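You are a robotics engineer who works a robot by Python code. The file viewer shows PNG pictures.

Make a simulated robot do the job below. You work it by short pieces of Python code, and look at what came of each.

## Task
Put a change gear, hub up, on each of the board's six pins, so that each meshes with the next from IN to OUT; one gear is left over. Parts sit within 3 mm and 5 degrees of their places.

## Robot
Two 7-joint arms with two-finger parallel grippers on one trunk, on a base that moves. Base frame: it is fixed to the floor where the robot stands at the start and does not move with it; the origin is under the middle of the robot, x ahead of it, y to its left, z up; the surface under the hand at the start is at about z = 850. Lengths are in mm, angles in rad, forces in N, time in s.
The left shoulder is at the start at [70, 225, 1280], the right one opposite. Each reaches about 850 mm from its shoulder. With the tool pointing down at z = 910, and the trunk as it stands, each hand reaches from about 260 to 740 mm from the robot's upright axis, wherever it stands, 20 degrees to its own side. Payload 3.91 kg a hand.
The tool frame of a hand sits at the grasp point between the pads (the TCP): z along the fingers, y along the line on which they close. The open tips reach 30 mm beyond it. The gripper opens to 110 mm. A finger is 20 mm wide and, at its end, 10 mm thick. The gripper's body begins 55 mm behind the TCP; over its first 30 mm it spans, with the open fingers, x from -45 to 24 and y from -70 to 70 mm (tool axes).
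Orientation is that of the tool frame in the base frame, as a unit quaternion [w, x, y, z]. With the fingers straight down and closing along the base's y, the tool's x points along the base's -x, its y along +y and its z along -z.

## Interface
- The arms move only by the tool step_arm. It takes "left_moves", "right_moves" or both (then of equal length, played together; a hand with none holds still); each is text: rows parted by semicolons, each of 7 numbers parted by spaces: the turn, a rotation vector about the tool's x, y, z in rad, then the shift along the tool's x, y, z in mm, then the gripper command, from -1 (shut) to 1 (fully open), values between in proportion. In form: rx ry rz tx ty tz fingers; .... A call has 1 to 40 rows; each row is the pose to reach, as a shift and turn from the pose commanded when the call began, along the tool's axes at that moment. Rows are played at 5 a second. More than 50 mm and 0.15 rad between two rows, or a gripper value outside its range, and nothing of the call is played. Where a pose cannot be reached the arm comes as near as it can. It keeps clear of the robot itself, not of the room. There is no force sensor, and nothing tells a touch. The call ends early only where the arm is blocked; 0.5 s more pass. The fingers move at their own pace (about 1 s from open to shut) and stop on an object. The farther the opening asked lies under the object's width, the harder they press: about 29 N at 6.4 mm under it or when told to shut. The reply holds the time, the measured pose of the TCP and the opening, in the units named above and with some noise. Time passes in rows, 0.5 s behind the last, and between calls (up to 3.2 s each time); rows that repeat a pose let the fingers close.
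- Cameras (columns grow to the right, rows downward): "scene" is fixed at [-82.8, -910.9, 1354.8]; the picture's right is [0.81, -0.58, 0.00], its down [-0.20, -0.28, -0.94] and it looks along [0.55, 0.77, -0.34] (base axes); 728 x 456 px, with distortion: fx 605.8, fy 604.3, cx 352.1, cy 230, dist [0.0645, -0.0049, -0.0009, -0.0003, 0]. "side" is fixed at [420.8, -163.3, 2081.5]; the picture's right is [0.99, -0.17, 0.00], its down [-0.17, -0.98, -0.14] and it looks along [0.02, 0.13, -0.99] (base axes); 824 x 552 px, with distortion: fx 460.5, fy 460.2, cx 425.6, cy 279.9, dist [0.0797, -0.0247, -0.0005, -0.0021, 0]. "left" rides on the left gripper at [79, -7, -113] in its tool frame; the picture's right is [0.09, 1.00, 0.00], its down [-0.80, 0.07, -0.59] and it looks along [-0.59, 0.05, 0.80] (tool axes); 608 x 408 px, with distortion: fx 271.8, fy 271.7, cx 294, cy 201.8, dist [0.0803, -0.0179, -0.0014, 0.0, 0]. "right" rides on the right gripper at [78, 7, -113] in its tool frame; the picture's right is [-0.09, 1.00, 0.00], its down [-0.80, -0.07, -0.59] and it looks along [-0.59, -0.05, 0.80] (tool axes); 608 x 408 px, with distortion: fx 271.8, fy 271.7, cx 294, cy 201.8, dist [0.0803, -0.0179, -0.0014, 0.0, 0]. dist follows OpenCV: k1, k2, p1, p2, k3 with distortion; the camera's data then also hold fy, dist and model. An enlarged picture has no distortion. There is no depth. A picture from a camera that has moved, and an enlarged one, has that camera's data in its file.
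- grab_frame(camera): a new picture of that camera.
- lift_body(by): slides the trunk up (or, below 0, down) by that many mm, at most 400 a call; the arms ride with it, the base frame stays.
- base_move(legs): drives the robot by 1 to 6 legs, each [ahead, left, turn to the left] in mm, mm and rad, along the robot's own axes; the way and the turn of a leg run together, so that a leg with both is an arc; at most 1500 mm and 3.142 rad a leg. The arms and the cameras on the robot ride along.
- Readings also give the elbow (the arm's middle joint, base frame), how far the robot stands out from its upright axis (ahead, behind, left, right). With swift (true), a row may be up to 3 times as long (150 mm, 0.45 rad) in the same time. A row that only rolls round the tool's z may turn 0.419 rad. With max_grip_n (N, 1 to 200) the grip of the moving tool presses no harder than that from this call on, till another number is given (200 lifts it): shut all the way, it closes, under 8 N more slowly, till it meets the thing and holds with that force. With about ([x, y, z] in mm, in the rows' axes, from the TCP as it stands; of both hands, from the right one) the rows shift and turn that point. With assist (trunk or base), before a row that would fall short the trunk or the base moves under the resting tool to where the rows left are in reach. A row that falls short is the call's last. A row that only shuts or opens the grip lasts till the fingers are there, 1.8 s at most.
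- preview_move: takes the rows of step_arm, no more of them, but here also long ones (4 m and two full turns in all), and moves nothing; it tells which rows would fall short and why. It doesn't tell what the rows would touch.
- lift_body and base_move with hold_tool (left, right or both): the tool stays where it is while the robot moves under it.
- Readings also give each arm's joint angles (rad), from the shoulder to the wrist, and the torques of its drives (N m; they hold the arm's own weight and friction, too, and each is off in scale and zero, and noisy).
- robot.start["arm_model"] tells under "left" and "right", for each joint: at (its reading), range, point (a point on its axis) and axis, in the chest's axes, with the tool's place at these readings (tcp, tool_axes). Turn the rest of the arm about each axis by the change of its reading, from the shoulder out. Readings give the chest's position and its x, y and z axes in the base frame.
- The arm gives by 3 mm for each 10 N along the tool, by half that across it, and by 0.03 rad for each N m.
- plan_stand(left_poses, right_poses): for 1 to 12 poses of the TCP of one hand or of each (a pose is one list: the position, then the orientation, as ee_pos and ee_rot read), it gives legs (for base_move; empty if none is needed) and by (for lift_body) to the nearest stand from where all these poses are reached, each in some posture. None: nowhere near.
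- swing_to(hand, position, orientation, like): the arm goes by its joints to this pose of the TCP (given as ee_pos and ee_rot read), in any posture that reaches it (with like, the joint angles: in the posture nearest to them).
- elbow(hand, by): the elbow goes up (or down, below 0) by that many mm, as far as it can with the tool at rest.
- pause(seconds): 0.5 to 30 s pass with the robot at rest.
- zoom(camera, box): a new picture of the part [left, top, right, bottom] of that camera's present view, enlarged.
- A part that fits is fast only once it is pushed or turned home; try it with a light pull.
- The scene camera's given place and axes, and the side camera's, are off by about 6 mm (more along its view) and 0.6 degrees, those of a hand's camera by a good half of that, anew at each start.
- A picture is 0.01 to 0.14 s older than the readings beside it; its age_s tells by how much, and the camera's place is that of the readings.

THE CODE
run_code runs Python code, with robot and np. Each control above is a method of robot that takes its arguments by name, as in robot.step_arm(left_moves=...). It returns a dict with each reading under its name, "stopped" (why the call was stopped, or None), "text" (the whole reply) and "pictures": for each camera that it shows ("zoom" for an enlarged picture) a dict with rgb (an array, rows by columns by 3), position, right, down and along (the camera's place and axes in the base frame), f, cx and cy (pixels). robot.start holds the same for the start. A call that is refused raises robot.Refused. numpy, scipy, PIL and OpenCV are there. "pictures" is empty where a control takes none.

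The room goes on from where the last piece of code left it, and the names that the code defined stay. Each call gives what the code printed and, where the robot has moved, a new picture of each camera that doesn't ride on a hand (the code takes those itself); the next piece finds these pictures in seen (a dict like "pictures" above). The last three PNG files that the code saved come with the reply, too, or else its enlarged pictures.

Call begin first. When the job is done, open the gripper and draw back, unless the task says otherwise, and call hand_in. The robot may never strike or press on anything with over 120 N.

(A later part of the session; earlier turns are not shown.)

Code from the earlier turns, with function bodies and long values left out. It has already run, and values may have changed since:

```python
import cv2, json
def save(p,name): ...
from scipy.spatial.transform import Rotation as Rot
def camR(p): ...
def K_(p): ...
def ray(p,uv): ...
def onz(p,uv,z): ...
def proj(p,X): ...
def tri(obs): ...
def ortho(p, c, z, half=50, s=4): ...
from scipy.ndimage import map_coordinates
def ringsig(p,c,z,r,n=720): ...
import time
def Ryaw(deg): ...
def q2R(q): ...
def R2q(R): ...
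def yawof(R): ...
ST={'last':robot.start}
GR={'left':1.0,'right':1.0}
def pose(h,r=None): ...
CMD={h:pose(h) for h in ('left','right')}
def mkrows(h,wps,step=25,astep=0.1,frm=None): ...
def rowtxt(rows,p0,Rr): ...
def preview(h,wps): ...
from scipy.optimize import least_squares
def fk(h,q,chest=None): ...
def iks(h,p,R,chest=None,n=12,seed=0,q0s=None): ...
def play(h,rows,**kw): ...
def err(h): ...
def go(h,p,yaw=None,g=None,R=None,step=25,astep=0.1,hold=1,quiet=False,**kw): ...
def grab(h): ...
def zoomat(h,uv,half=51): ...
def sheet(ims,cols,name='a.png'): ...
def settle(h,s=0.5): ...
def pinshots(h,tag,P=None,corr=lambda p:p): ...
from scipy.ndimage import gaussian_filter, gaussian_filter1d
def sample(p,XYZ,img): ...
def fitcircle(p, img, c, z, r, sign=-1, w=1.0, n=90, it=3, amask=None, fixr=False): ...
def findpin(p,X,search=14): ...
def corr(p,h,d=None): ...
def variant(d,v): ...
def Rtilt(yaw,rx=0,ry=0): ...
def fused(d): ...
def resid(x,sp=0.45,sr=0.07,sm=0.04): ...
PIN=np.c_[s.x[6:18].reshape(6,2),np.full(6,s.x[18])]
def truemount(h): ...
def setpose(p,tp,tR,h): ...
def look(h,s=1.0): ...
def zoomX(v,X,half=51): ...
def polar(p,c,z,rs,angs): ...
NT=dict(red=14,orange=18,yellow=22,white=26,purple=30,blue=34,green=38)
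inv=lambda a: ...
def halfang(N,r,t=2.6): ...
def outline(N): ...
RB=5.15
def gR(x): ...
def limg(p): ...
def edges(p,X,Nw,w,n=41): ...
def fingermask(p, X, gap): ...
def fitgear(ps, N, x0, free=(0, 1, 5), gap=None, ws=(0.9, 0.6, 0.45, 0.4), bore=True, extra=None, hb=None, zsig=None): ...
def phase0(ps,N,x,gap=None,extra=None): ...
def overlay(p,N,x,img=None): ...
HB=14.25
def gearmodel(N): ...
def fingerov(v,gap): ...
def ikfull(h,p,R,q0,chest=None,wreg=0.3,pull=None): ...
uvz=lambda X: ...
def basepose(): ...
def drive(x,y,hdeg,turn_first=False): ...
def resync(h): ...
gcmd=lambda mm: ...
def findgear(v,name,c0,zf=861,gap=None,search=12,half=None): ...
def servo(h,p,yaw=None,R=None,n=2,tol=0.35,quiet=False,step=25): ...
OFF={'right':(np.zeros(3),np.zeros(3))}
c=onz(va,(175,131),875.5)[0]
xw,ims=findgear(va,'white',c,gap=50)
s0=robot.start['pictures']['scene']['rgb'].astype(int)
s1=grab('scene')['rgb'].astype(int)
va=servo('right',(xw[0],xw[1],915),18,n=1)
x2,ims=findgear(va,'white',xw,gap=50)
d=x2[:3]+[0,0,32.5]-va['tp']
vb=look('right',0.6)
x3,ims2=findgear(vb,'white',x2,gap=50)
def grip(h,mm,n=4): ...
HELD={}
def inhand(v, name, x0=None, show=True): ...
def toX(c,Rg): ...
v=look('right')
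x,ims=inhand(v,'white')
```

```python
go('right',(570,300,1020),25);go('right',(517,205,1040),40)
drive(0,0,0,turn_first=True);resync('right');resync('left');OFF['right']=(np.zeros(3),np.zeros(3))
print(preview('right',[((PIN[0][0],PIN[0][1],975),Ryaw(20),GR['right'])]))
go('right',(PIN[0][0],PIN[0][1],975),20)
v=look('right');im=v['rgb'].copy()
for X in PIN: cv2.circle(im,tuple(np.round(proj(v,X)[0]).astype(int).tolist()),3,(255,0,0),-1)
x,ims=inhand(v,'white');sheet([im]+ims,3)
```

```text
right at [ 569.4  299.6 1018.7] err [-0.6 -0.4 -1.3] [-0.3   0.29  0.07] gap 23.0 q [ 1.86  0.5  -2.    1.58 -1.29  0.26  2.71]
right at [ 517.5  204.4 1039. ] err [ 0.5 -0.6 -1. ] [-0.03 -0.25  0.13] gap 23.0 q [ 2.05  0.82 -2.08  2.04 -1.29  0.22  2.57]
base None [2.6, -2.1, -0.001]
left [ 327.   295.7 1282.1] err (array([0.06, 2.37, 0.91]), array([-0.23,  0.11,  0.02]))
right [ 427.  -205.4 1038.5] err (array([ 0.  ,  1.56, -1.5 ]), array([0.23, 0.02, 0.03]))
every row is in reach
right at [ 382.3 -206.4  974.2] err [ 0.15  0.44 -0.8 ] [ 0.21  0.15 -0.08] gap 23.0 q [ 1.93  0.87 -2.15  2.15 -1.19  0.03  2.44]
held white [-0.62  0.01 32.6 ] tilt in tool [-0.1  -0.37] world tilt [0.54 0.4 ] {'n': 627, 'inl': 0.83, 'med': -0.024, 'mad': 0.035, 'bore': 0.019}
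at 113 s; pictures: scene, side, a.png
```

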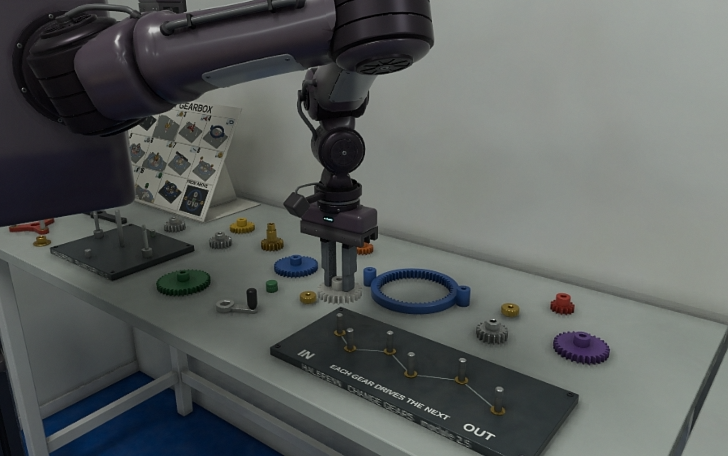

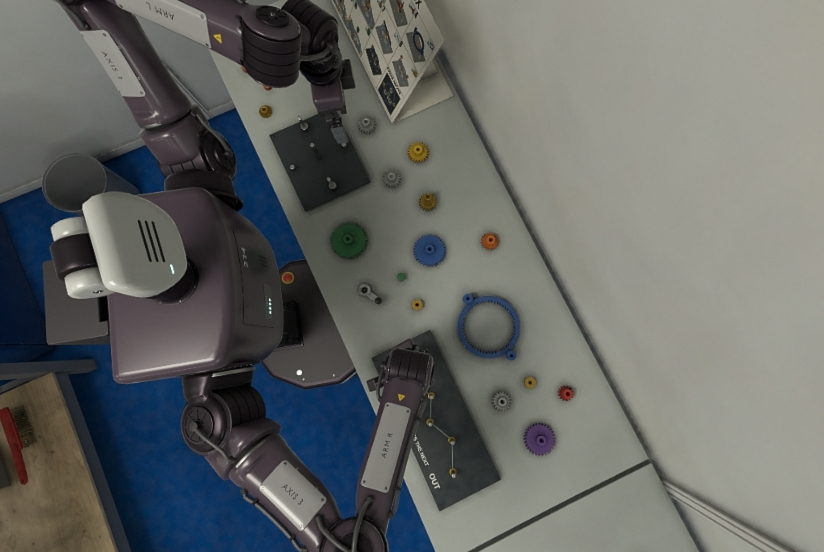

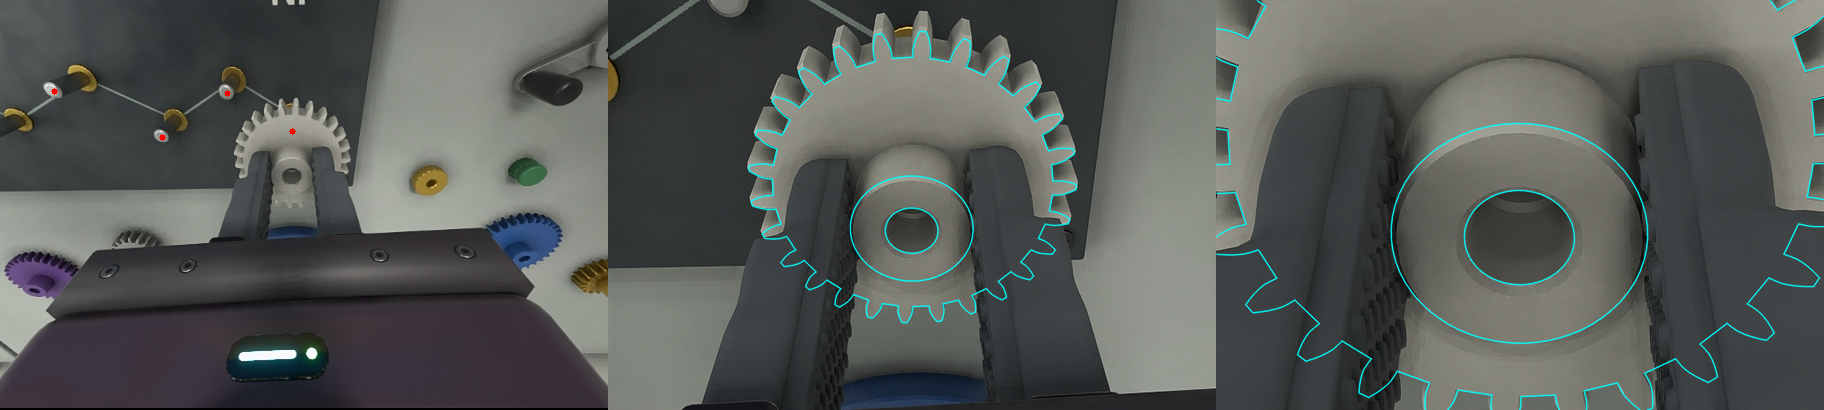

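```python
def visible(v,X,name=None,gap=24,m=6.5):
    a=np.arange(8)*np.pi/4;Y=X+m*np.c_[np.cos(a),np.sin(a),0*a];uv=proj(v,Y)
    if not ((uv[:,0]>3)&(uv[:,0]<605)&(uv[:,1]>3)&(uv[:,1]<405)).all(): return False
    ok=fingermask(v,Y,gap)
    if name in HELD:
        c=v['tp']+v['tR']@HELD[name][0]
        for dz in(0,-10):
            if X[2]<c[2]+dz:
                Q=v['position']+(Y-v['position'])*((c[2]+dz-v['position'][2])/(Y[:,2]-v['position'][2]))[:,None]
                ok&=np.linalg.norm(Q[:,:2]-c[:2],axis=1)>1.25*NT[name]+2
    return ok.mean()>0.8
def findpin2(p,X,search=3):
    s=8;o=ortho(p,X,X[2],search+7,s).astype(float);g=np.log(np.clip(o,10,255)+10)
    gx=cv2.Sobel(g,cv2.CV_64F,1,0,ksize=5);gy=cv2.Sobel(g,cv2.CV_64F,0,1,ksize=5)
    yy,xx=np.mgrid[-50:51,-50:51];rr=np.hypot(xx,yy)+1e-9;k=np.exp(-((rr/s-4.97)/0.15)**2)
    gx=gx.min(2)*0+gx[...,2];gy=gy[...,2];n=np.hypot(gx,gy)+3
    m=-(cv2.filter2D(gx/n,-1,k*xx/rr)+cv2.filter2D(gy/n,-1,k*yy/rr))[56:-56,56:-56];i,j=np.unravel_index(m.argmax(),m.shape)
    c=(X[0]+(j+.5)/s-search,X[1]-((i+.5)/s-search))
    return fitcircle(p,np.log(np.clip(p['rgb'][...,2].astype(float),20,150)),c,X[2],4.97,w=0.45)
LOCIM=[]
def localize(v,name=None,gap=24,skip=(),verbose=True,search=3):
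    obs=[];LOCIM.clear()
    for i,X in enumerate(PIN):
        if i in skip or not visible(v,X,name,gap): continue
        z=zoomX(v,X)
        try:c,r,q,_=findpin2(z,X,search)
        except Exception: continue
        o=ortho(z,c,c[2],10,10).copy();cv2.circle(o,(100,100),int(r*10),(255,0,0),1);cv2.putText(o,'%d q%.2f r%.2f'%(i,q,r),(2,14),0,0.5,(0,255,0));LOCIM.append(o)
        if q>0.7 and abs(r-4.97)<0.12: obs.append((i,v['tR'].T@(c-z['position']),c-X,0.03 if q>0.85 else 0.1))
    t,_=truemount(v['h'])
    def f(x):
        tR=Rot.from_rotvec(x[3:]/100).as_matrix()@v['tR'];o=v['tp']+x[:3]+tR@t;out=[x[:3]/0.5,x[3:]/0.1]
        for i,d,_,sg in obs:
            w=tR@d;out.append(((o+w*(PIN[i,2]-o[2])/w[2])[:2]-PIN[i,:2])/sg)
        return np.concatenate(out)
    s=least_squares(f,np.zeros(6),method='lm')
    if verbose: print('loc pins',[o[0] for o in obs],'shift',s.x[:3],'rot',np.degrees(s.x[3:]/100),'cost',round(s.cost,1))
    q=setpose(v,v['tp']+s.x[:3],Rot.from_rotvec(s.x[3:]/100).as_matrix()@v['tR'],v['h']);q['nobs']=len(obs);q['cost']=s.cost;return q
TH=10.0
def gearnow(v,name):
    c,Rg=HELD[name];return toX(v['tp']+v['tR']@c,v['tR']@Rg)
def wrap(a,N): p=2*np.pi/N;return (a+p/2)%p-p/2
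def misfit(v,name,pin,zf,phase=None):
    x=gearnow(v,name);R=gR(x);b=x[:3]-TH*R[:,2]
    dph=0 if phase is None else wrap(phase-x[5],NT[name])
    return x,np.r_[PIN[pin,:2]-b[:2],zf-x[2]],np.r_[-x[3:5],dph],b
def align(name,pin,zf,phase=None,n=4,tol=0.2,skip=(),gain=1.0):
    h='right'
    for k in range(n+1):
        v=localize(look(h,0.8),name,skip=skip);x,dp,dr,b=misfit(v,name,pin,zf,phase)
        print('  miss',dp,np.degrees(dr))
        if k==n or (np.abs(dp[:2]).max()<tol and abs(dp[2])<0.8 and np.degrees(np.abs(dr[:2]).max())<0.25 and abs(dr[2])*1.25*NT[name]<0.25): break
        dR=Rot.from_rotvec(dr*gain).as_matrix();newtp=b+dp*gain+dR@(v['tp']-b)
        go(h,CMD[h][0]+newtp-v['tp'],R=dR@CMD[h][1],quiet=True,step=8,astep=0.05)
    return v
v=align('white',0,914,n=1)
v=align('white',0,910.5,n=3)
z=robot.zoom(camera='scene',box=[295,275,385,345])['pictures']['zoom']
sheet([v['rgb'],z['rgb'],np.hstack(LOCIM)],2)
```

```text
loc pins [1, 2, 3] shift [0.67 0.67 0.21] rot [ 0.01 -0.01 -0.01] cost 2.0
  miss [ -1.8   -1.56 -27.83] [-0.56 -0.39  0.  ]
loc pins [1, 2, 3] shift [ 0.34 -0.17  0.  ] rot [ 0.02 -0.02  0.02] cost 0.7
  miss [ 0.72  0.38 -0.2 ] [-0.04  0.23  0.  ]
loc pins [1, 2, 3] shift [ 0.33 -0.16  0.04] rot [ 0.02 -0.02  0.02] cost 0.6
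  miss [ 0.73  0.37 -3.68] [-0.04  0.22  0.  ]
loc pins [1, 2, 3] shift [-0.68  0.22  0.27] rot [ 0.01 -0.02 -0.02] cost 1.6
  miss [-0.22 -0.21 -0.24] [ 0.38 -0.13  0.  ]
loc pins [1, 2, 3] shift [0.24 0.06 0.31] rot [-0.03 -0.    0.04] cost 0.7
  miss [ 0.19 -0.2  -0.71] [-0.09  0.1   0.  ]
at 120 s; pictures: scene, side, a.png
```

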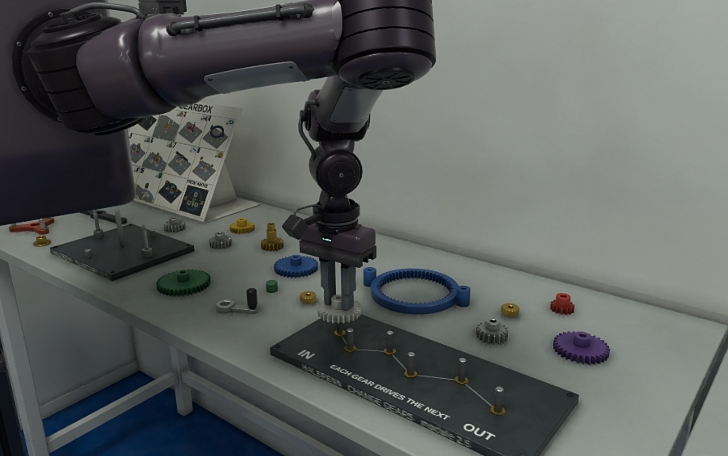

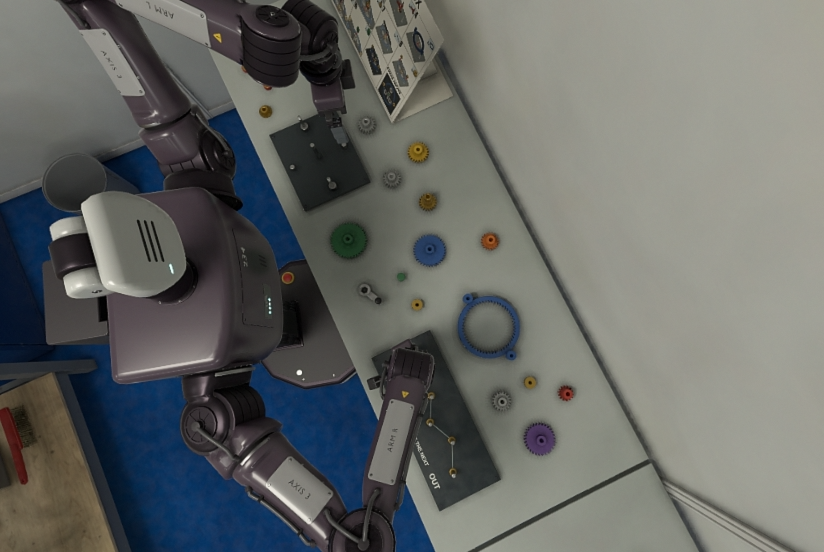

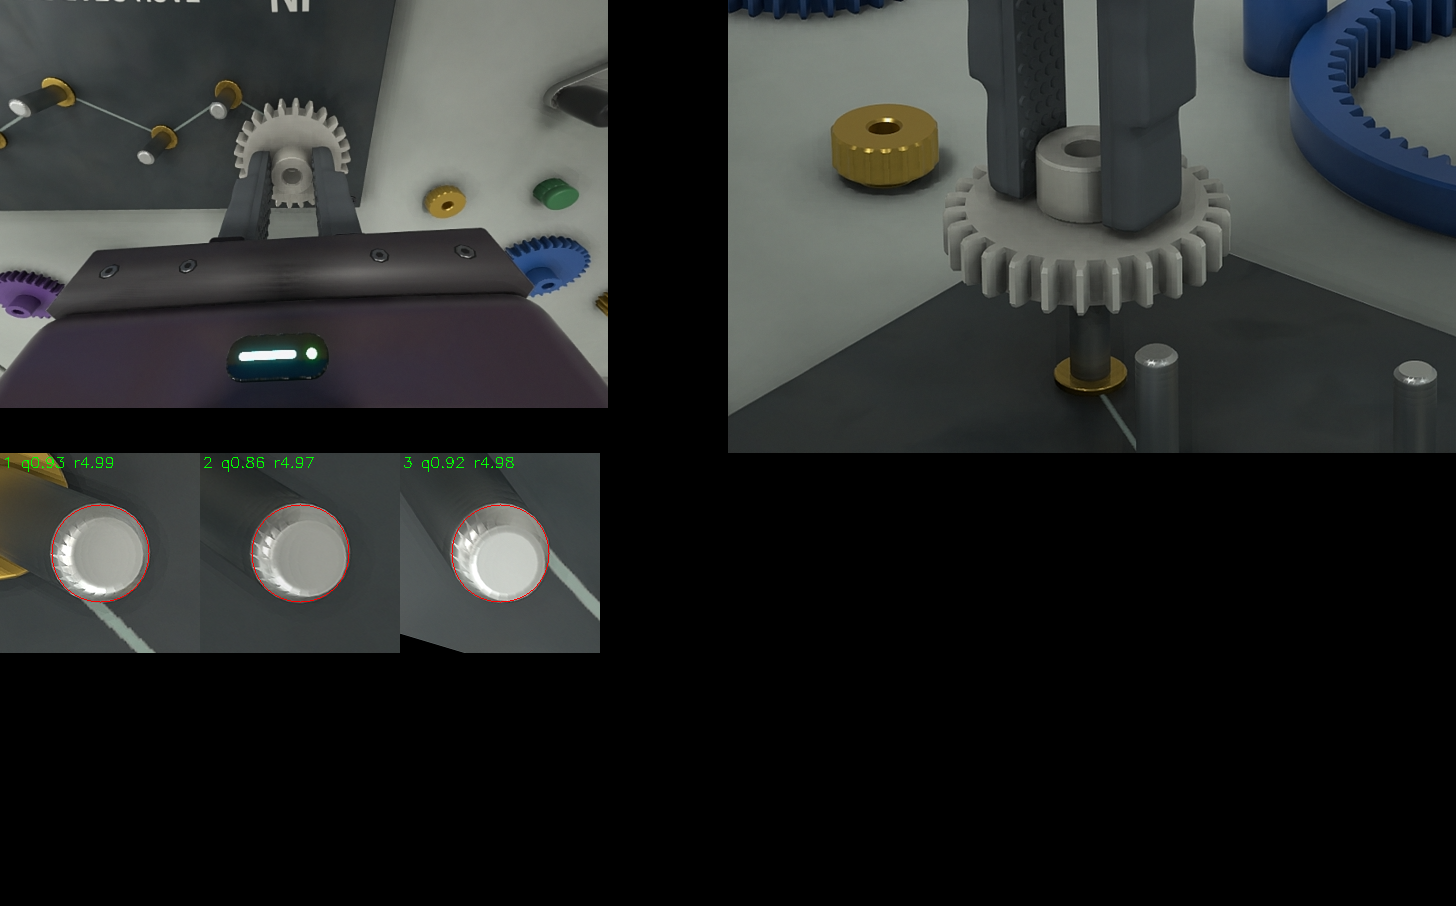

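```python
def lower(name,pin,dz,phase=None,step=2.5,dxy=(0,0),skip=()):
    z0=LAST['z'] if 'z' in LAST else None
    r=go('right',CMD['right'][0]+[dxy[0],dxy[1],-dz],step=step,quiet=True)
    v=localize(look('right',0.6),name,skip=skip);x,ims=inhand(v,name);x,dp,dr,b=misfit(v,name,pin,874.3,phase)
    print('face z',round(x[2],2),'miss',dp,np.degrees(dr),'tcp-cmd',v['tp']-CMD['right'][0],'torq',ST['last']['right_joint torques'])
    return v,x,ims
LAST={}
print('tcp-cmd',v['tp']-CMD['right'][0],ST['last']['right_joint torques'])
v,x,ims=lower('white',0,11)
z=robot.zoom(camera='scene',box=[295,275,385,345])['pictures']['zoom']
sheet(ims+[z['rgb']],3)
```

```text
tcp-cmd [0.55 1.34 0.55] [11.53, -1.67, 4.28, 0.08, 0.23, -0.01, 0.06]
loc pins [1, 2] shift [-0.1  -0.03  0.17] rot [-0.01 -0.    0.01] cost 0.1
held white [-0.63 -0.03 32.57] tilt in tool [-0.03 -0.22] world tilt [-0.07 -0.28] {'n': 633, 'inl': 0.82, 'med': -0.019, 'mad': 0.045, 'bore': 0.024}
face z 899.71 miss [  0.36   0.06 -25.41] [0.07 0.28 0.  ] tcp-cmd [0.29 1.16 0.02] torq [11.32, -1.46, 4.36, 0.74, 0.08, 0.18, 0.07]
at 122 s; pictures: scene, side
```

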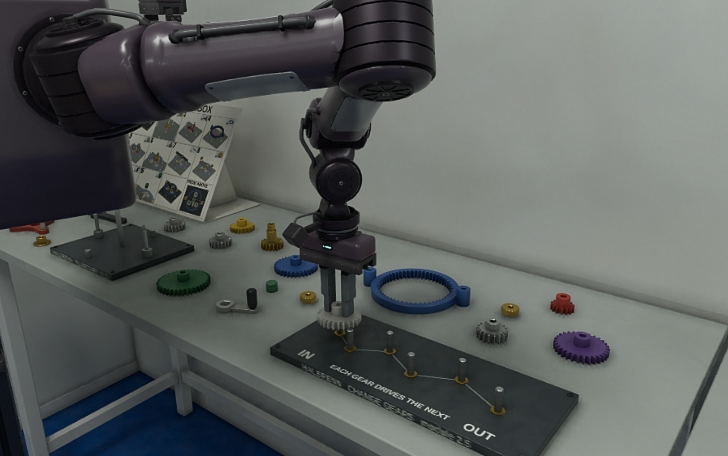

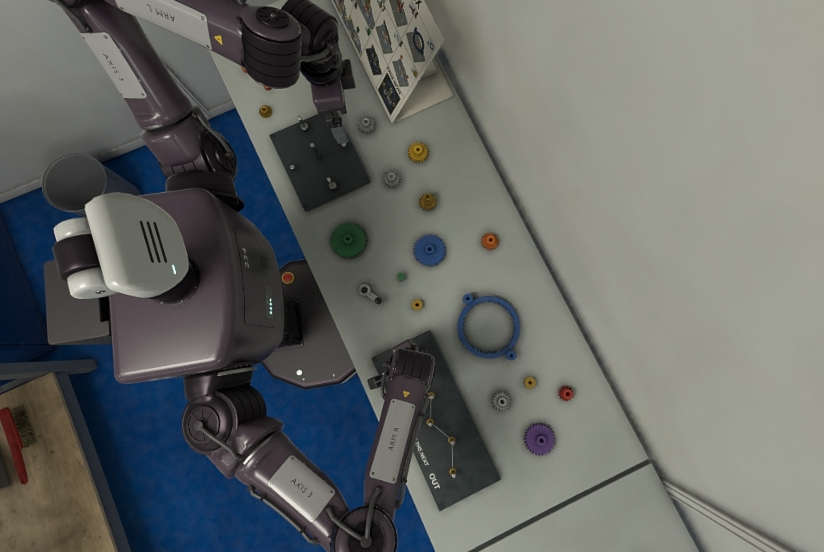

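```python
v,x,ims=lower('white',0,14,dxy=(0.2,0))
assert x[2]<887.5
v,x,ims=lower('white',0,x[2]-874.3+0.7)
z=robot.zoom(camera='scene',box=[295,285,385,355])['pictures']['zoom']
sheet(ims+[z['rgb']],2)
```

```text
loc pins [1, 2] shift [ 0.04 -0.59  0.42] rot [-0.01 -0.   -0.01] cost 1.1
held white [-0.61 -0.03 32.51] tilt in tool [-0.16 -0.2 ] world tilt [-0.16 -0.17] {'n': 641, 'inl': 0.74, 'med': -0.017, 'mad': 0.061, 'bore': 0.054}
face z 885.63 miss [  0.33   0.11 -11.33] [0.16 0.17 0.  ] tcp-cmd [ 0.15  1.15 -0.11] torq [11.4, -0.93, 3.86, 0.92, 0.0, 0.26, 0.03]
loc pins [1, 2] shift [0.76 0.46 0.34] rot [-0.01 -0.01  0.03] cost 2.0
held white [-0.67 -0.05 32.65] tilt in tool [ 0.03 -0.27] world tilt [-0.14 -0.21] {'n': 603, 'inl': 0.77, 'med': -0.02, 'mad': 0.063, 'bore': 0.059}
face z 876.79 miss [ 0.26  0.17 -2.49] [0.14 0.21 0.  ] tcp-cmd [0.23 1.15 3.22] torq [9.46, -1.8, 2.97, 0.86, 0.82, 0.16, 0.04]
at 126 s; pictures: scene, side, a.png
```

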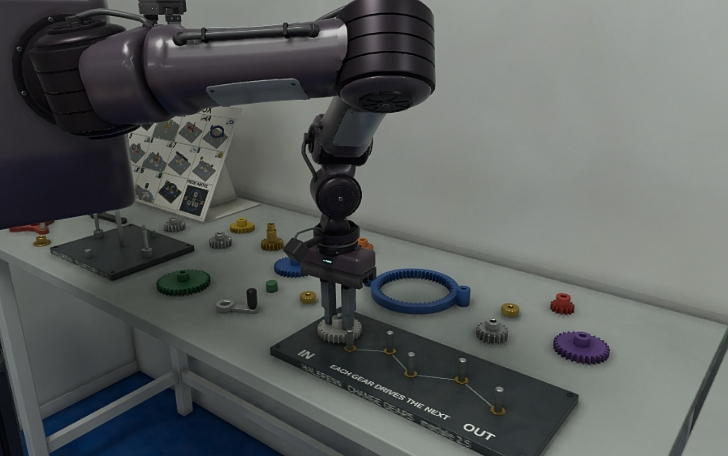

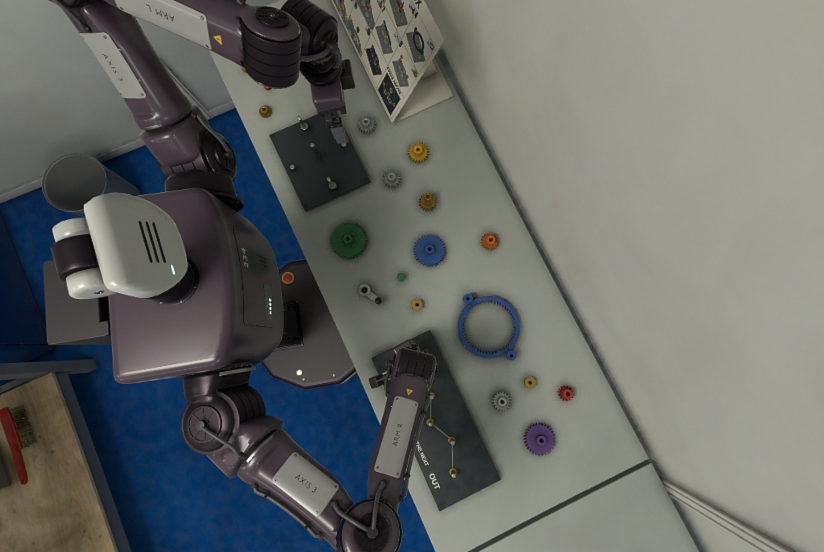

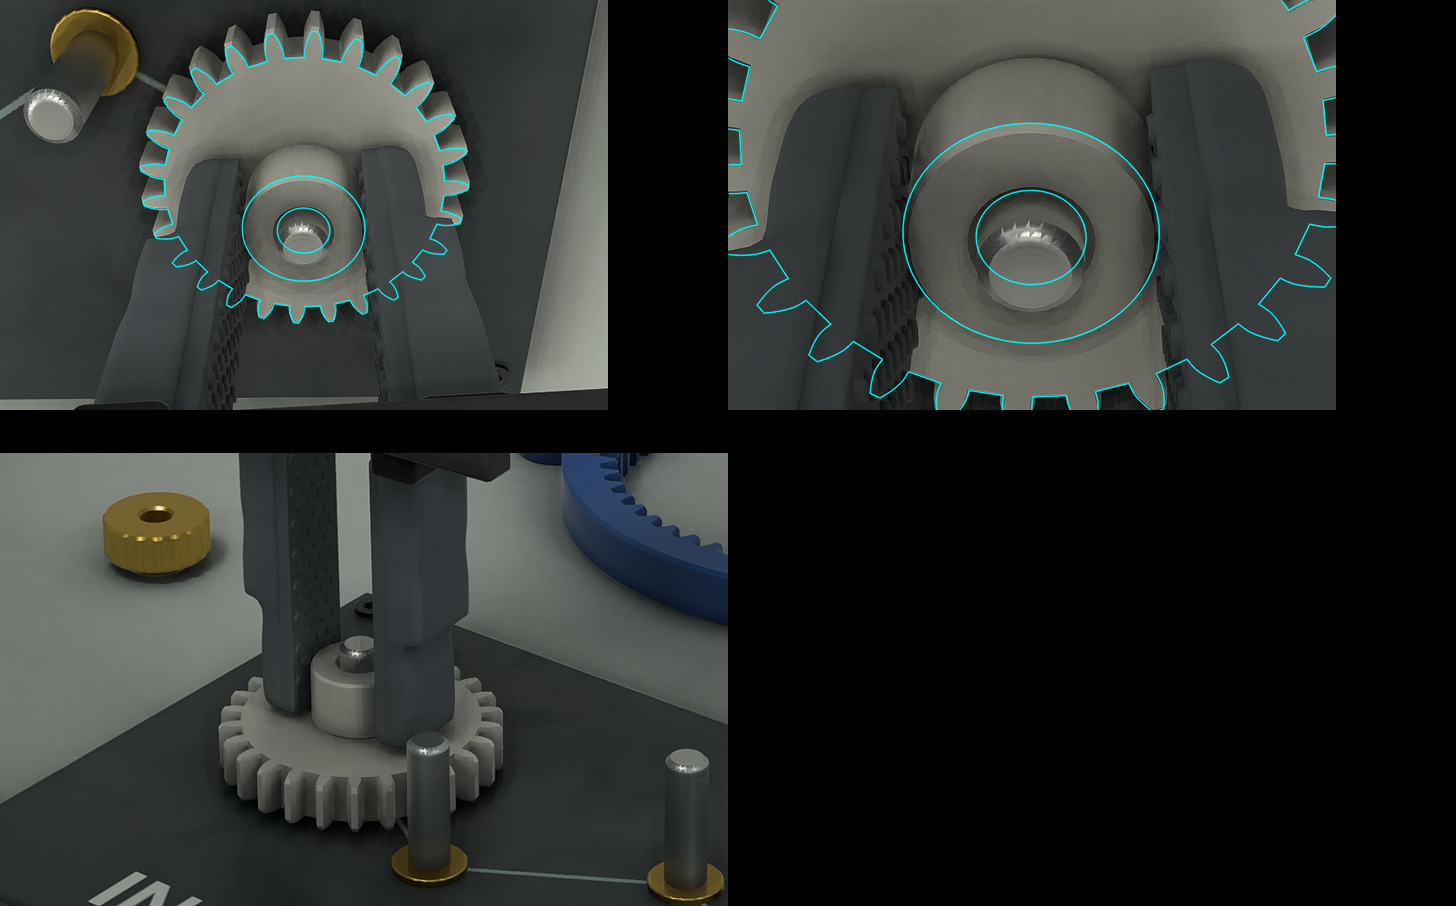

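```python
go('right',CMD['right'][0]+[0,0,2.5],quiet=True);grip('right',36,4)
go('right',CMD['right'][0]+[0,0,25],step=8,quiet=True);HELD.clear()
go('right',(PIN[1][0]+10,PIN[1][1],965),20,g=gcmd(70))
def placed(v,name,pin,gap=70,zf=876.7,extra=None):
    N=NT[name];rp=1.25*N;x=np.r_[PIN[pin,:2],zf,0,0,0];dist=np.linalg.norm(x[:3]-v['position'])
    ps=[zoomX(v,x[:3],max(51,int((rp+10)/dist*272*1.6))),zoomX(v,x[:3]+[0,0,5])]
    x[5]=phase0(ps,N,x,gap,extra);x,info=fitgear(ps,N,x,free=(0,1,2,5),gap=gap,bore=False,extra=extra)
    print('placed',name,'off',x[:2]-PIN[pin,:2],'z',round(x[2],2),'phase',round(np.degrees(x[5]),2),info)
    return x,ps
v=localize(look('right'),gap=70);xw,ps=placed(v,'white',0)
im=overlay(ps[1],26,xw)
for dz,col in((10,(255,0,0)),(12,(0,255,0))):
    o=outline(26);o=o[np.linalg.norm(o[:,:2],axis=1)>34.1]@gR(xw).T+xw[:3]-[0,0,dz]
    for uv in proj(ps[1],o): cv2.circle(im,tuple(np.round(uv).astype(int).tolist()),1,col,-1)
z=robot.zoom(camera='scene',box=[305,300,375,355])['pictures']['zoom']
sheet([v['rgb'],overlay(ps[0],26,xw),im,z['rgb']],2)
```

```text
gap 36.0
right at [ 377.8 -253.8  964.5] err [-0.72  1.19 -0.5 ] [ 0.15 -0.21 -0.19] gap 70.0 q [ 1.92  1.04 -2.17  2.16 -1.23 -0.02  2.29]
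loc pins [1, 3, 4] shift [-0.59  0.63  0.26] rot [-0.    0.01  0.04] cost 2.0
placed white off [-0.3  -0.05] z 876.95 phase -2.18 {'n': 412, 'inl': 0.93, 'med': -0.032, 'mad': 0.048}
at 131 s; pictures: scene, side, a.png
```

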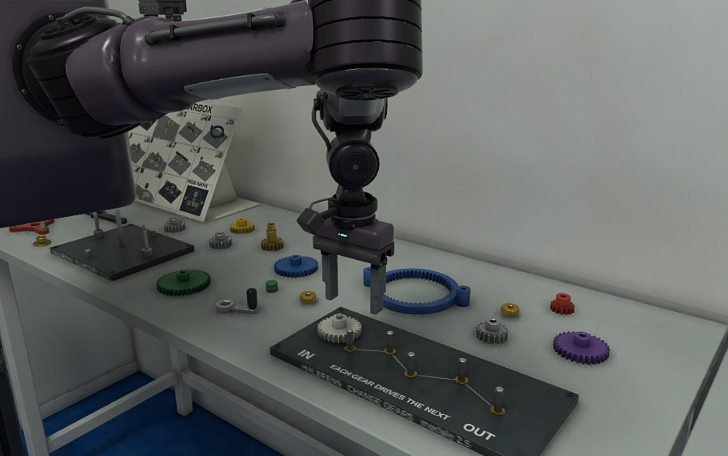

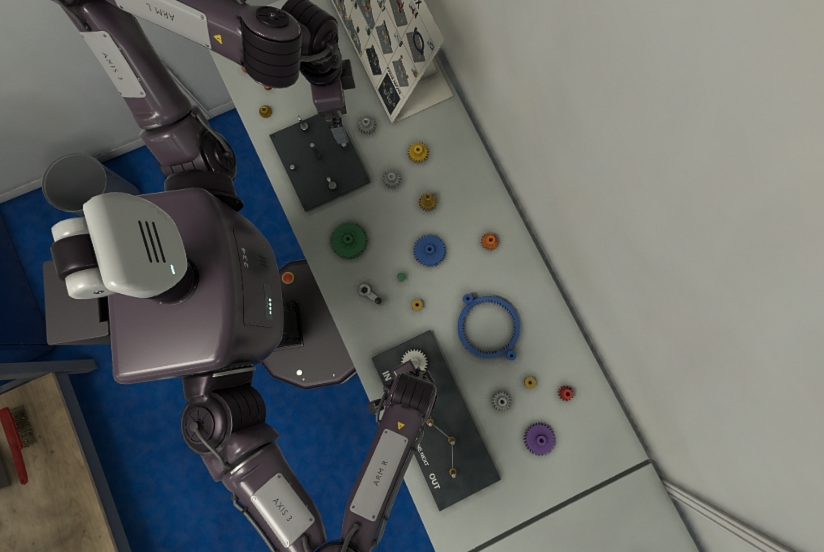

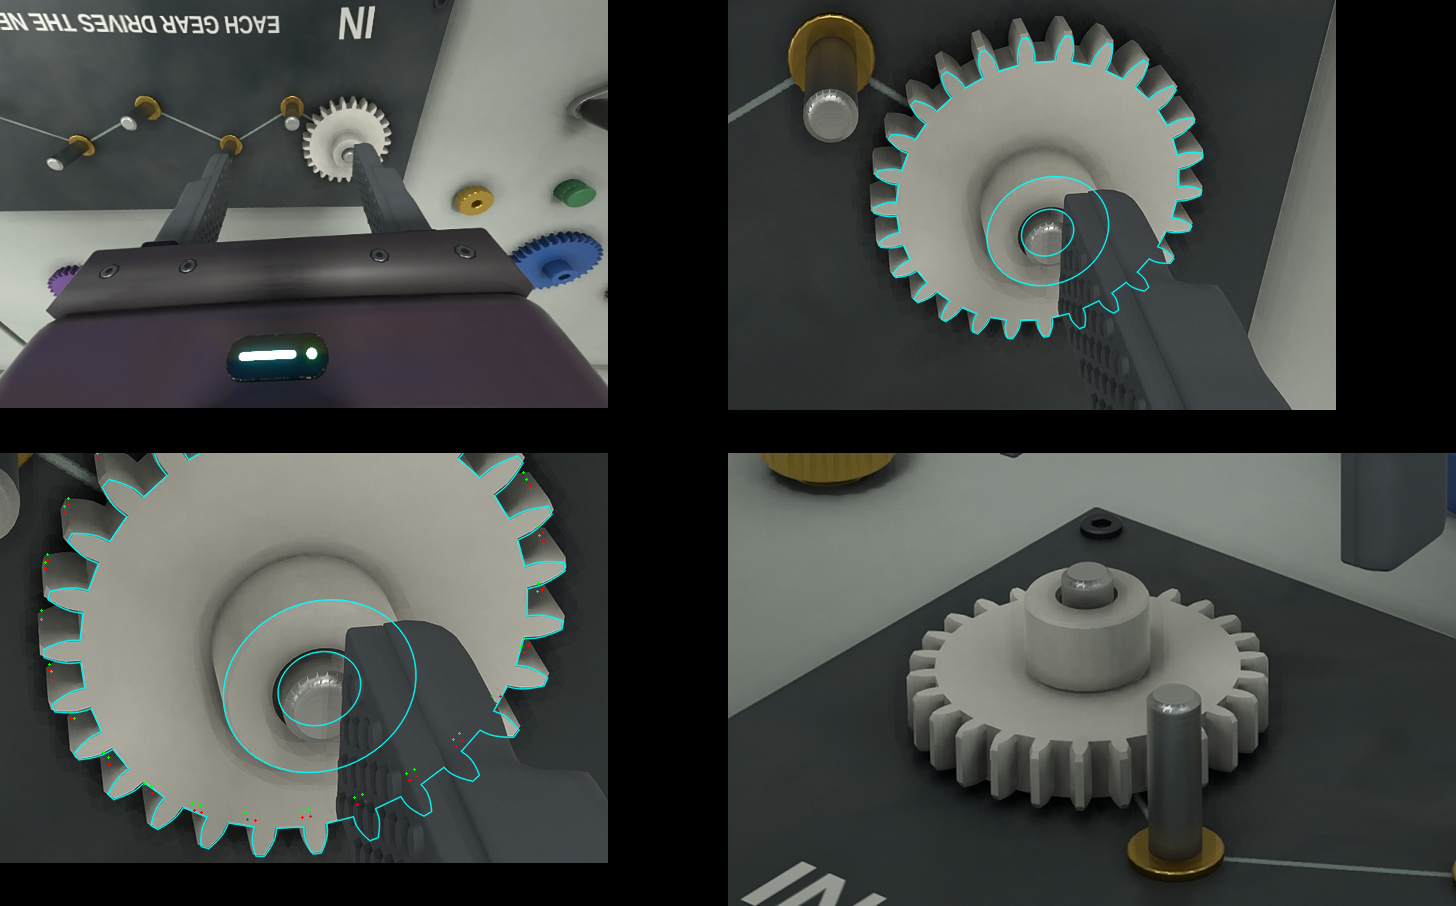

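```python
TH=12.0;SEAT=876.9;PH={'white':xw[5]}
def stand(x,y,hd,turn_first=False):
    drive(x,y,hd,turn_first);resync('right');resync('left');OFF['right']=(np.zeros(3),np.zeros(3))
go('right',(450,-280,1030),10,g=gcmd(50))
stand(90,-30,16)
print(preview('right',[((748,-346,965),Ryaw(20),0),((748,-346,893),Ryaw(20),0)]))
go('right',(748,-346,965),20)
va=look('right');xg,ims=findgear(va,'red',(748,-346),gap=50)
sheet([va['rgb']]+ims,3)
```

```text
right at [ 451.9 -277.2 1030. ] err [1.9 2.8 0. ] [0.22 0.13 0.44] gap 49.7 q [ 2.    0.97 -2.09  1.91 -1.35  0.18  2.28]
base None [84.8, -31.2, 0.283]
left [ 315.9  347.1 1280.3] err (array([ 2.68,  1.36, -2.  ]), array([-0.02,  0.11, -0.04]))
right [ 595.2 -166.4 1030.4] err (array([3.2 , 6.48, 0.4 ]), array([ 0.17,  0.28, -0.11]))
every row is in reach
right at [ 748.7 -347.8  964. ] err [ 0.7 -1.8 -1. ] [ 0.47 -0.03  0.15] gap 49.7 q [ 1.78  0.89 -2.23  1.02 -1.2   0.37  1.66]
red [ 754.76 -346.54  858.84] phase 8.37 {'n': 353, 'inl': 0.85, 'med': -0.071, 'mad': 0.061, 'bore': 0.04}
at 141 s; pictures: scene, side, a.png
```

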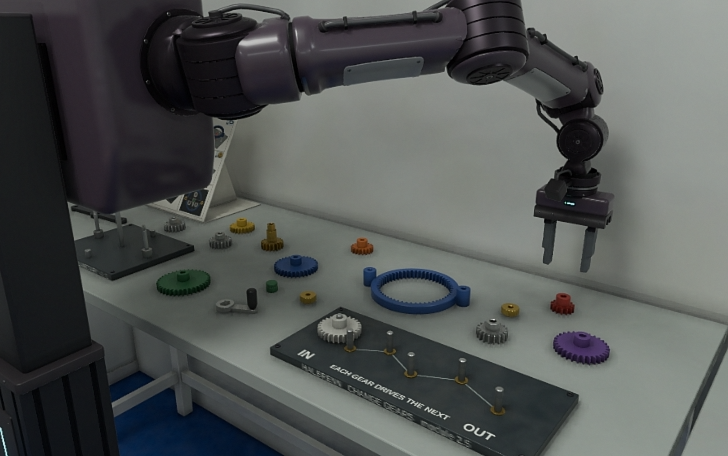

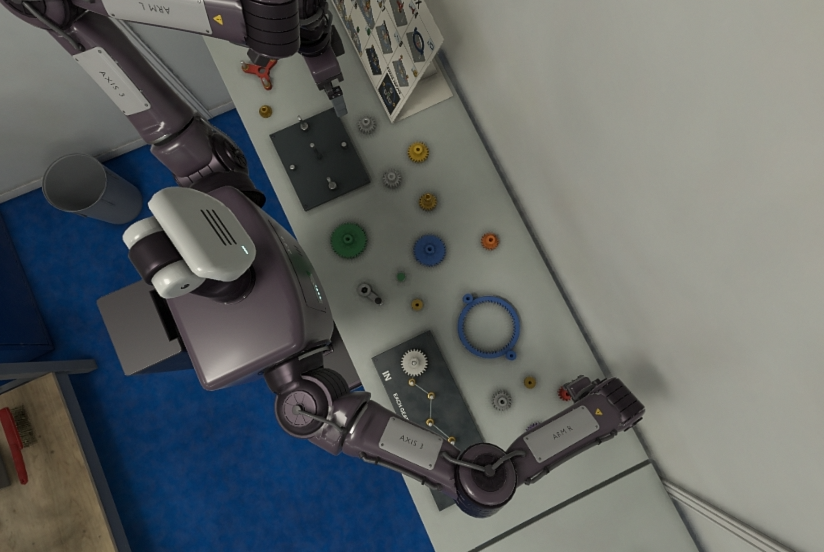

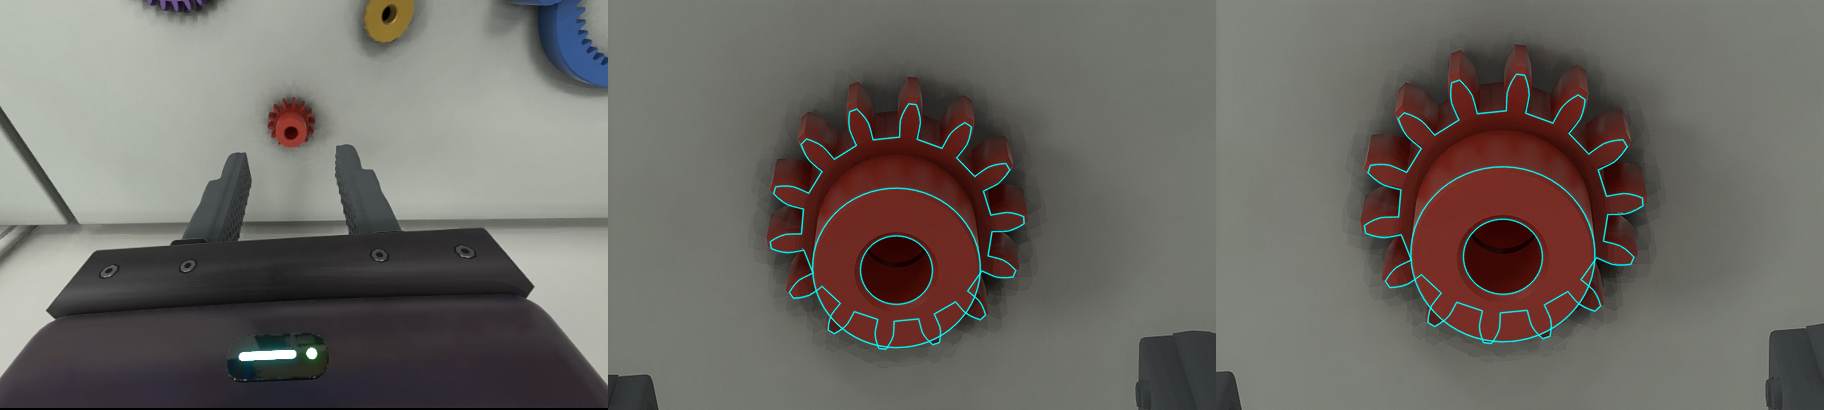

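```python
def hubmask(x):
    def m(p,X):
        o=p['position'];ok=np.ones(len(X),bool);low=X[:,2]<x[2]+7
        for dz in(4,8,12,15):
            Q=o+(X-o)*((x[2]+dz-o[2])/(X[:,2]-o[2]))[:,None];ok&=~(low&(np.linalg.norm(Q[:,:2]-x[:2],axis=1)>-1)&(np.linalg.norm(Q[:,:2]-x[:2],axis=1)<12.8))
        return ok
    return m
def findgear(v,name,c0,zf=860.9,gap=None,search=12,half=None):
    N=NT[name];rp=1.25*N
    dist=np.linalg.norm(np.r_[c0[:2],zf]-v['position']);half=half or max(51,int((rp+12)/dist*272*1.6))
    zb=zoomX(v,np.r_[c0[:2],zf+3],half);zh=zoomX(v,np.r_[c0[:2],zf+10])
    s=8;X=np.r_[c0[:2],zf+HB];o=ortho(zh,X,X[2],search+13,s).astype(float);b=np.log(o.sum(2)+20)
    yy,xx=np.mgrid[-70:71,-70:71];rr=np.hypot(xx,yy)/s
    k=((rr>6)&(rr<8.5))/((rr>6)&(rr<8.5)).sum()-((rr>2.5)&(rr<5))/((rr>2.5)&(rr<5)).sum()
    m=cv2.filter2D(b,-1,k)[104:-104,104:-104];i,j=np.unravel_index(m.argmax(),m.shape)
    c=(X[0]+(j+.5)/s-search,X[1]-((i+.5)/s-search))
    c=fitcircle(zh,np.log(zh['rgb'].sum(2)+20.),c,X[2],RB,sign=1,w=0.9)[0]
    x=np.array([c[0],c[1],zf,0,0,0.]);hm=hubmask(x.copy());x[5]=phase0([zb,zh],N,x,gap,hm)
    x,info=fitgear([zb,zh],N,x,free=(0,1,5),gap=gap,extra=hm)
    y,_=fitgear([zb,zh],N,x,free=(0,1,2,5),gap=gap,extra=hm,ws=(0.5,0.4))
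    print(name,x[:3],'phase',round(np.degrees(x[5]),2),info,'free z',round(y[2],2))
    x=x if N<26 else y
    return x,[overlay(zb,N,x),overlay(zh,N,x)],info
def approach(name,c,yaw):
    va=servo('right',(c[0],c[1],915),yaw,n=1)
    x2,ims,info=findgear(va,name,c,gap=50)
    if np.linalg.norm(x2[:2]-c[:2])>3 or info['inl']<0.7 or info['n']<150:
        sheet([va['rgb']]+ims,3);raise Exception('gear not where expected')
    dR=Ryaw(yaw)@va['tR'].T
    go('right',CMD['right'][0]+x2[:3]+[0,0,32.5]-va['tp'],R=dR@CMD['right'][1],step=8,quiet=True)
    for k in range(3):
        vb=look('right',0.6);x3,ims2,info=findgear(vb,name,x2,gap=50)
        t=vb['tR'].T@(x3[:3]-vb['tp']);tilt=np.degrees(Rot.from_matrix(Ryaw(yaw)@vb['tR'].T).as_rotvec());print('in tool',t,'tilt',tilt)
        if info['inl']<0.7 or np.linalg.norm(t[:2])>4: sheet([vb['rgb']]+ims2,3);raise Exception('gear not between fingers')
        if k==2 or (np.abs(t[:2]).max()<0.7 and 31<t[2]<33.3 and np.abs(tilt[:2]).max()<0.35): break
        go('right',CMD['right'][0]+x3[:3]+[0,0,32.3]-vb['tp'],R=Ryaw(yaw)@vb['tR'].T@CMD['right'][1],quiet=True)
    HELD.clear();HELD[name]=(t,vb['tR'].T@gR(x3))
    return [vb['rgb']]+ims2
xg,ims,info=findgear(va,'red',xg,gap=50)
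ims=approach('red',xg,20);sheet(ims,3)
```

```text
red [ 753.93 -346.77  860.9 ] phase -8.98 {'n': 319, 'inl': 0.62, 'med': -0.166, 'mad': 0.084, 'bore': 0.02} free z 859.79
servo [ 753.98 -346.33  915.82] miss [-0.06 -0.45 -0.82] [ 0.02 -0.5  -0.11] it 1 q [ 1.64  0.82 -2.22  0.91 -1.11  0.4   1.66]
red [ 753.72 -346.21  860.9 ] phase 8.4 {'n': 316, 'inl': 0.9, 'med': -0.09, 'mad': 0.054, 'bore': 0.021} free z 860.18
red [ 753.27 -346.51  860.9 ] phase -8.23 {'n': 288, 'inl': 0.72, 'med': -0.114, 'mad': 0.054, 'bore': 0.021} free z 860.1
in tool [ 0.35 -0.39 31.2 ] tilt [0.14 0.43 0.38]
red [ 754.09 -346.02  860.9 ] phase -10.16 {'n': 276, 'inl': 0.7, 'med': -0.113, 'mad': 0.05, 'bore': 0.02} free z 860.7
in tool [-0.59 -0.09 32.78] tilt [-0.22  0.02 -0.14]
at 147 s; pictures: scene, side, a.png
```

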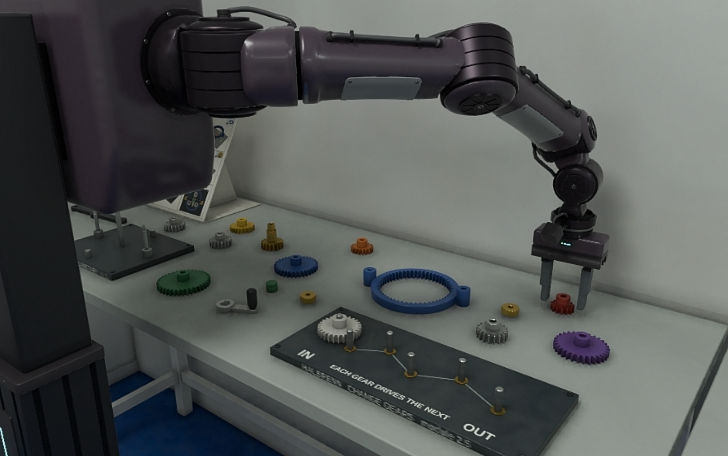

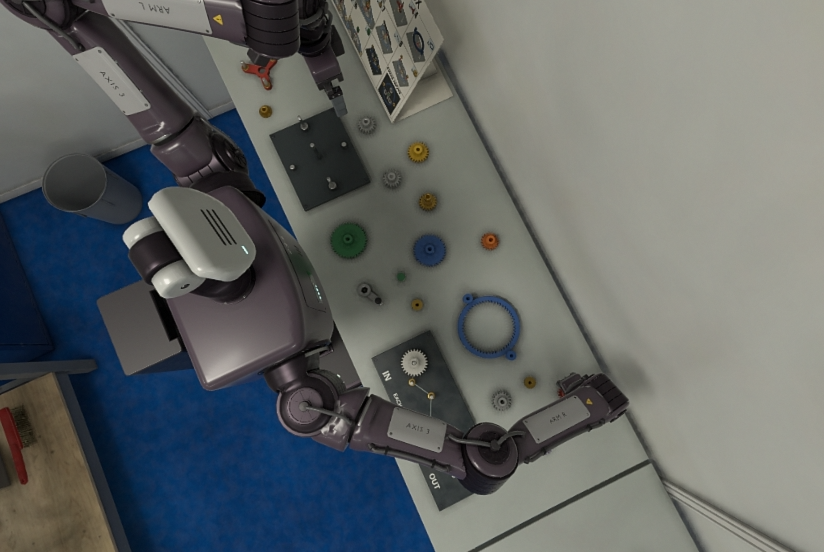

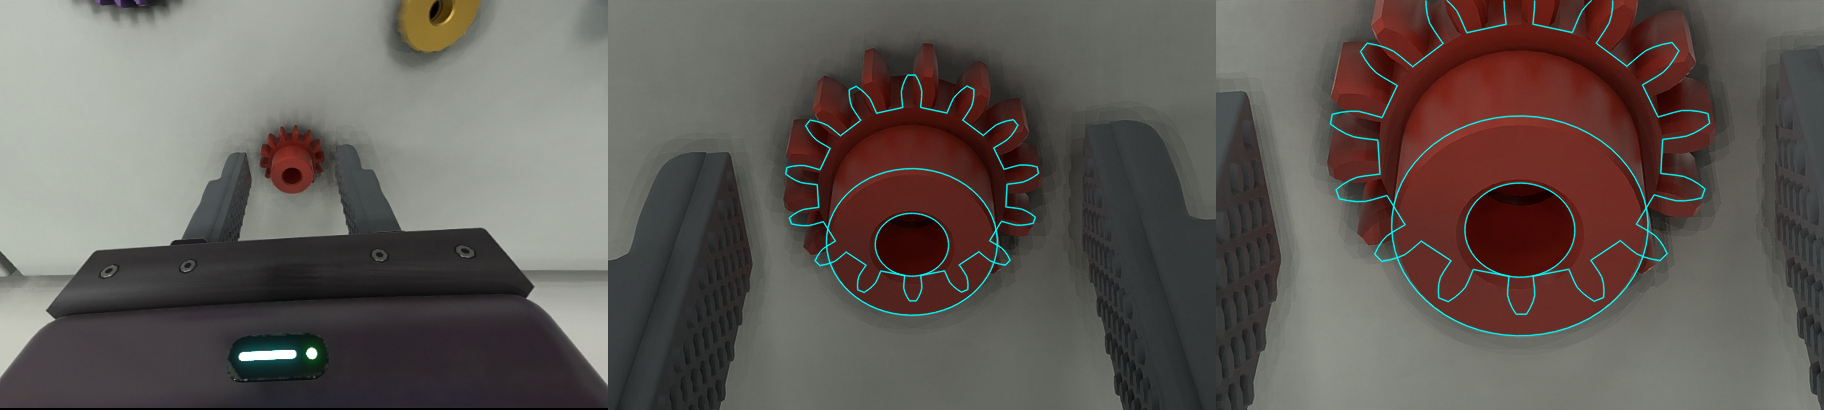

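```python
def phasescore(ps,N,x,gap=None,extra=None,n=36):
    P,Nn=gearmodel(N);rp=1.25*N;a=np.arange(N)*2*np.pi/N;u=np.c_[np.cos(a),np.sin(a),0*a]
    P=np.r_[P,u*(rp+1.5)];Nn=np.r_[Nn,u];sc=np.zeros(n);ph=(np.arange(n)/n-0.5)*2*np.pi/N
    for k in range(n):
        R=gR(np.r_[x[:5],ph[k]]);X=P@R.T+x[:3];Nw=Nn@R.T;tot=0;cnt=0
        for p in ps:
            H,W=p['rgb'].shape[:2];uv=proj(p,X);ok=(uv[:,0]>6)&(uv[:,0]<W-7)&(uv[:,1]>6)&(uv[:,1]<H-7)&fingermask(p,X,gap)
            if extra is not None: ok&=extra(p,X)
            if not ok.any(): continue
            def S(d):
                uv=proj(p,X[ok]+Nw[ok]*d);return np.stack([map_coordinates(limg(p)[...,c],[uv[:,1],uv[:,0]],order=1,mode='nearest') for c in range(3)],-1)
            o_,i_,ii=S(0.3),S(-0.3),S(-0.8)
            tot+=(np.minimum(np.linalg.norm(o_-i_,axis=1),0.3)-np.minimum(np.linalg.norm(i_-ii,axis=1),0.3)).sum();cnt+=ok.sum()
        sc[k]=tot/max(cnt,1)
    return ph,sc
def phase0(ps,N,x,gap=None,extra=None):
    ph,sc=phasescore(ps[:2],N,x,gap,extra);sc=gaussian_filter1d(sc,0.7,mode='wrap');LAST['sc']=sc;return ph[sc.argmax()]
vb=look('right',0.5);t0=time.time();x3,ims,info=findgear(vb,'red',(754,-346),gap=50);print(time.time()-t0,LAST['sc'])
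HELD['red']=(vb['tR'].T@(x3[:3]-vb['tp']),vb['tR'].T@gR(x3));print(HELD['red'][0])
sheet(ims,2)
```

```text
red [ 754.11 -346.03  860.9 ] phase 8.42 {'n': 312, 'inl': 0.91, 'med': -0.091, 'mad': 0.056, 'bore': 0.019} free z 860.41
2.7009220123291016 [ 0.04  0.01  0.   -0.01 -0.    0.02  0.03  0.04  0.03  0.02  0.02  0.02  0.03  0.02  0.02  0.02  0.04  0.05  0.04  0.   -0.01 -0.    0.01  0.02
  0.04  0.05  0.04  0.05  0.1   0.15  0.16  0.12  0.06  0.03  0.04  0.05]
[-0.59 -0.16 32.78]
at 147 s; pictures: scene, side, a.png
```

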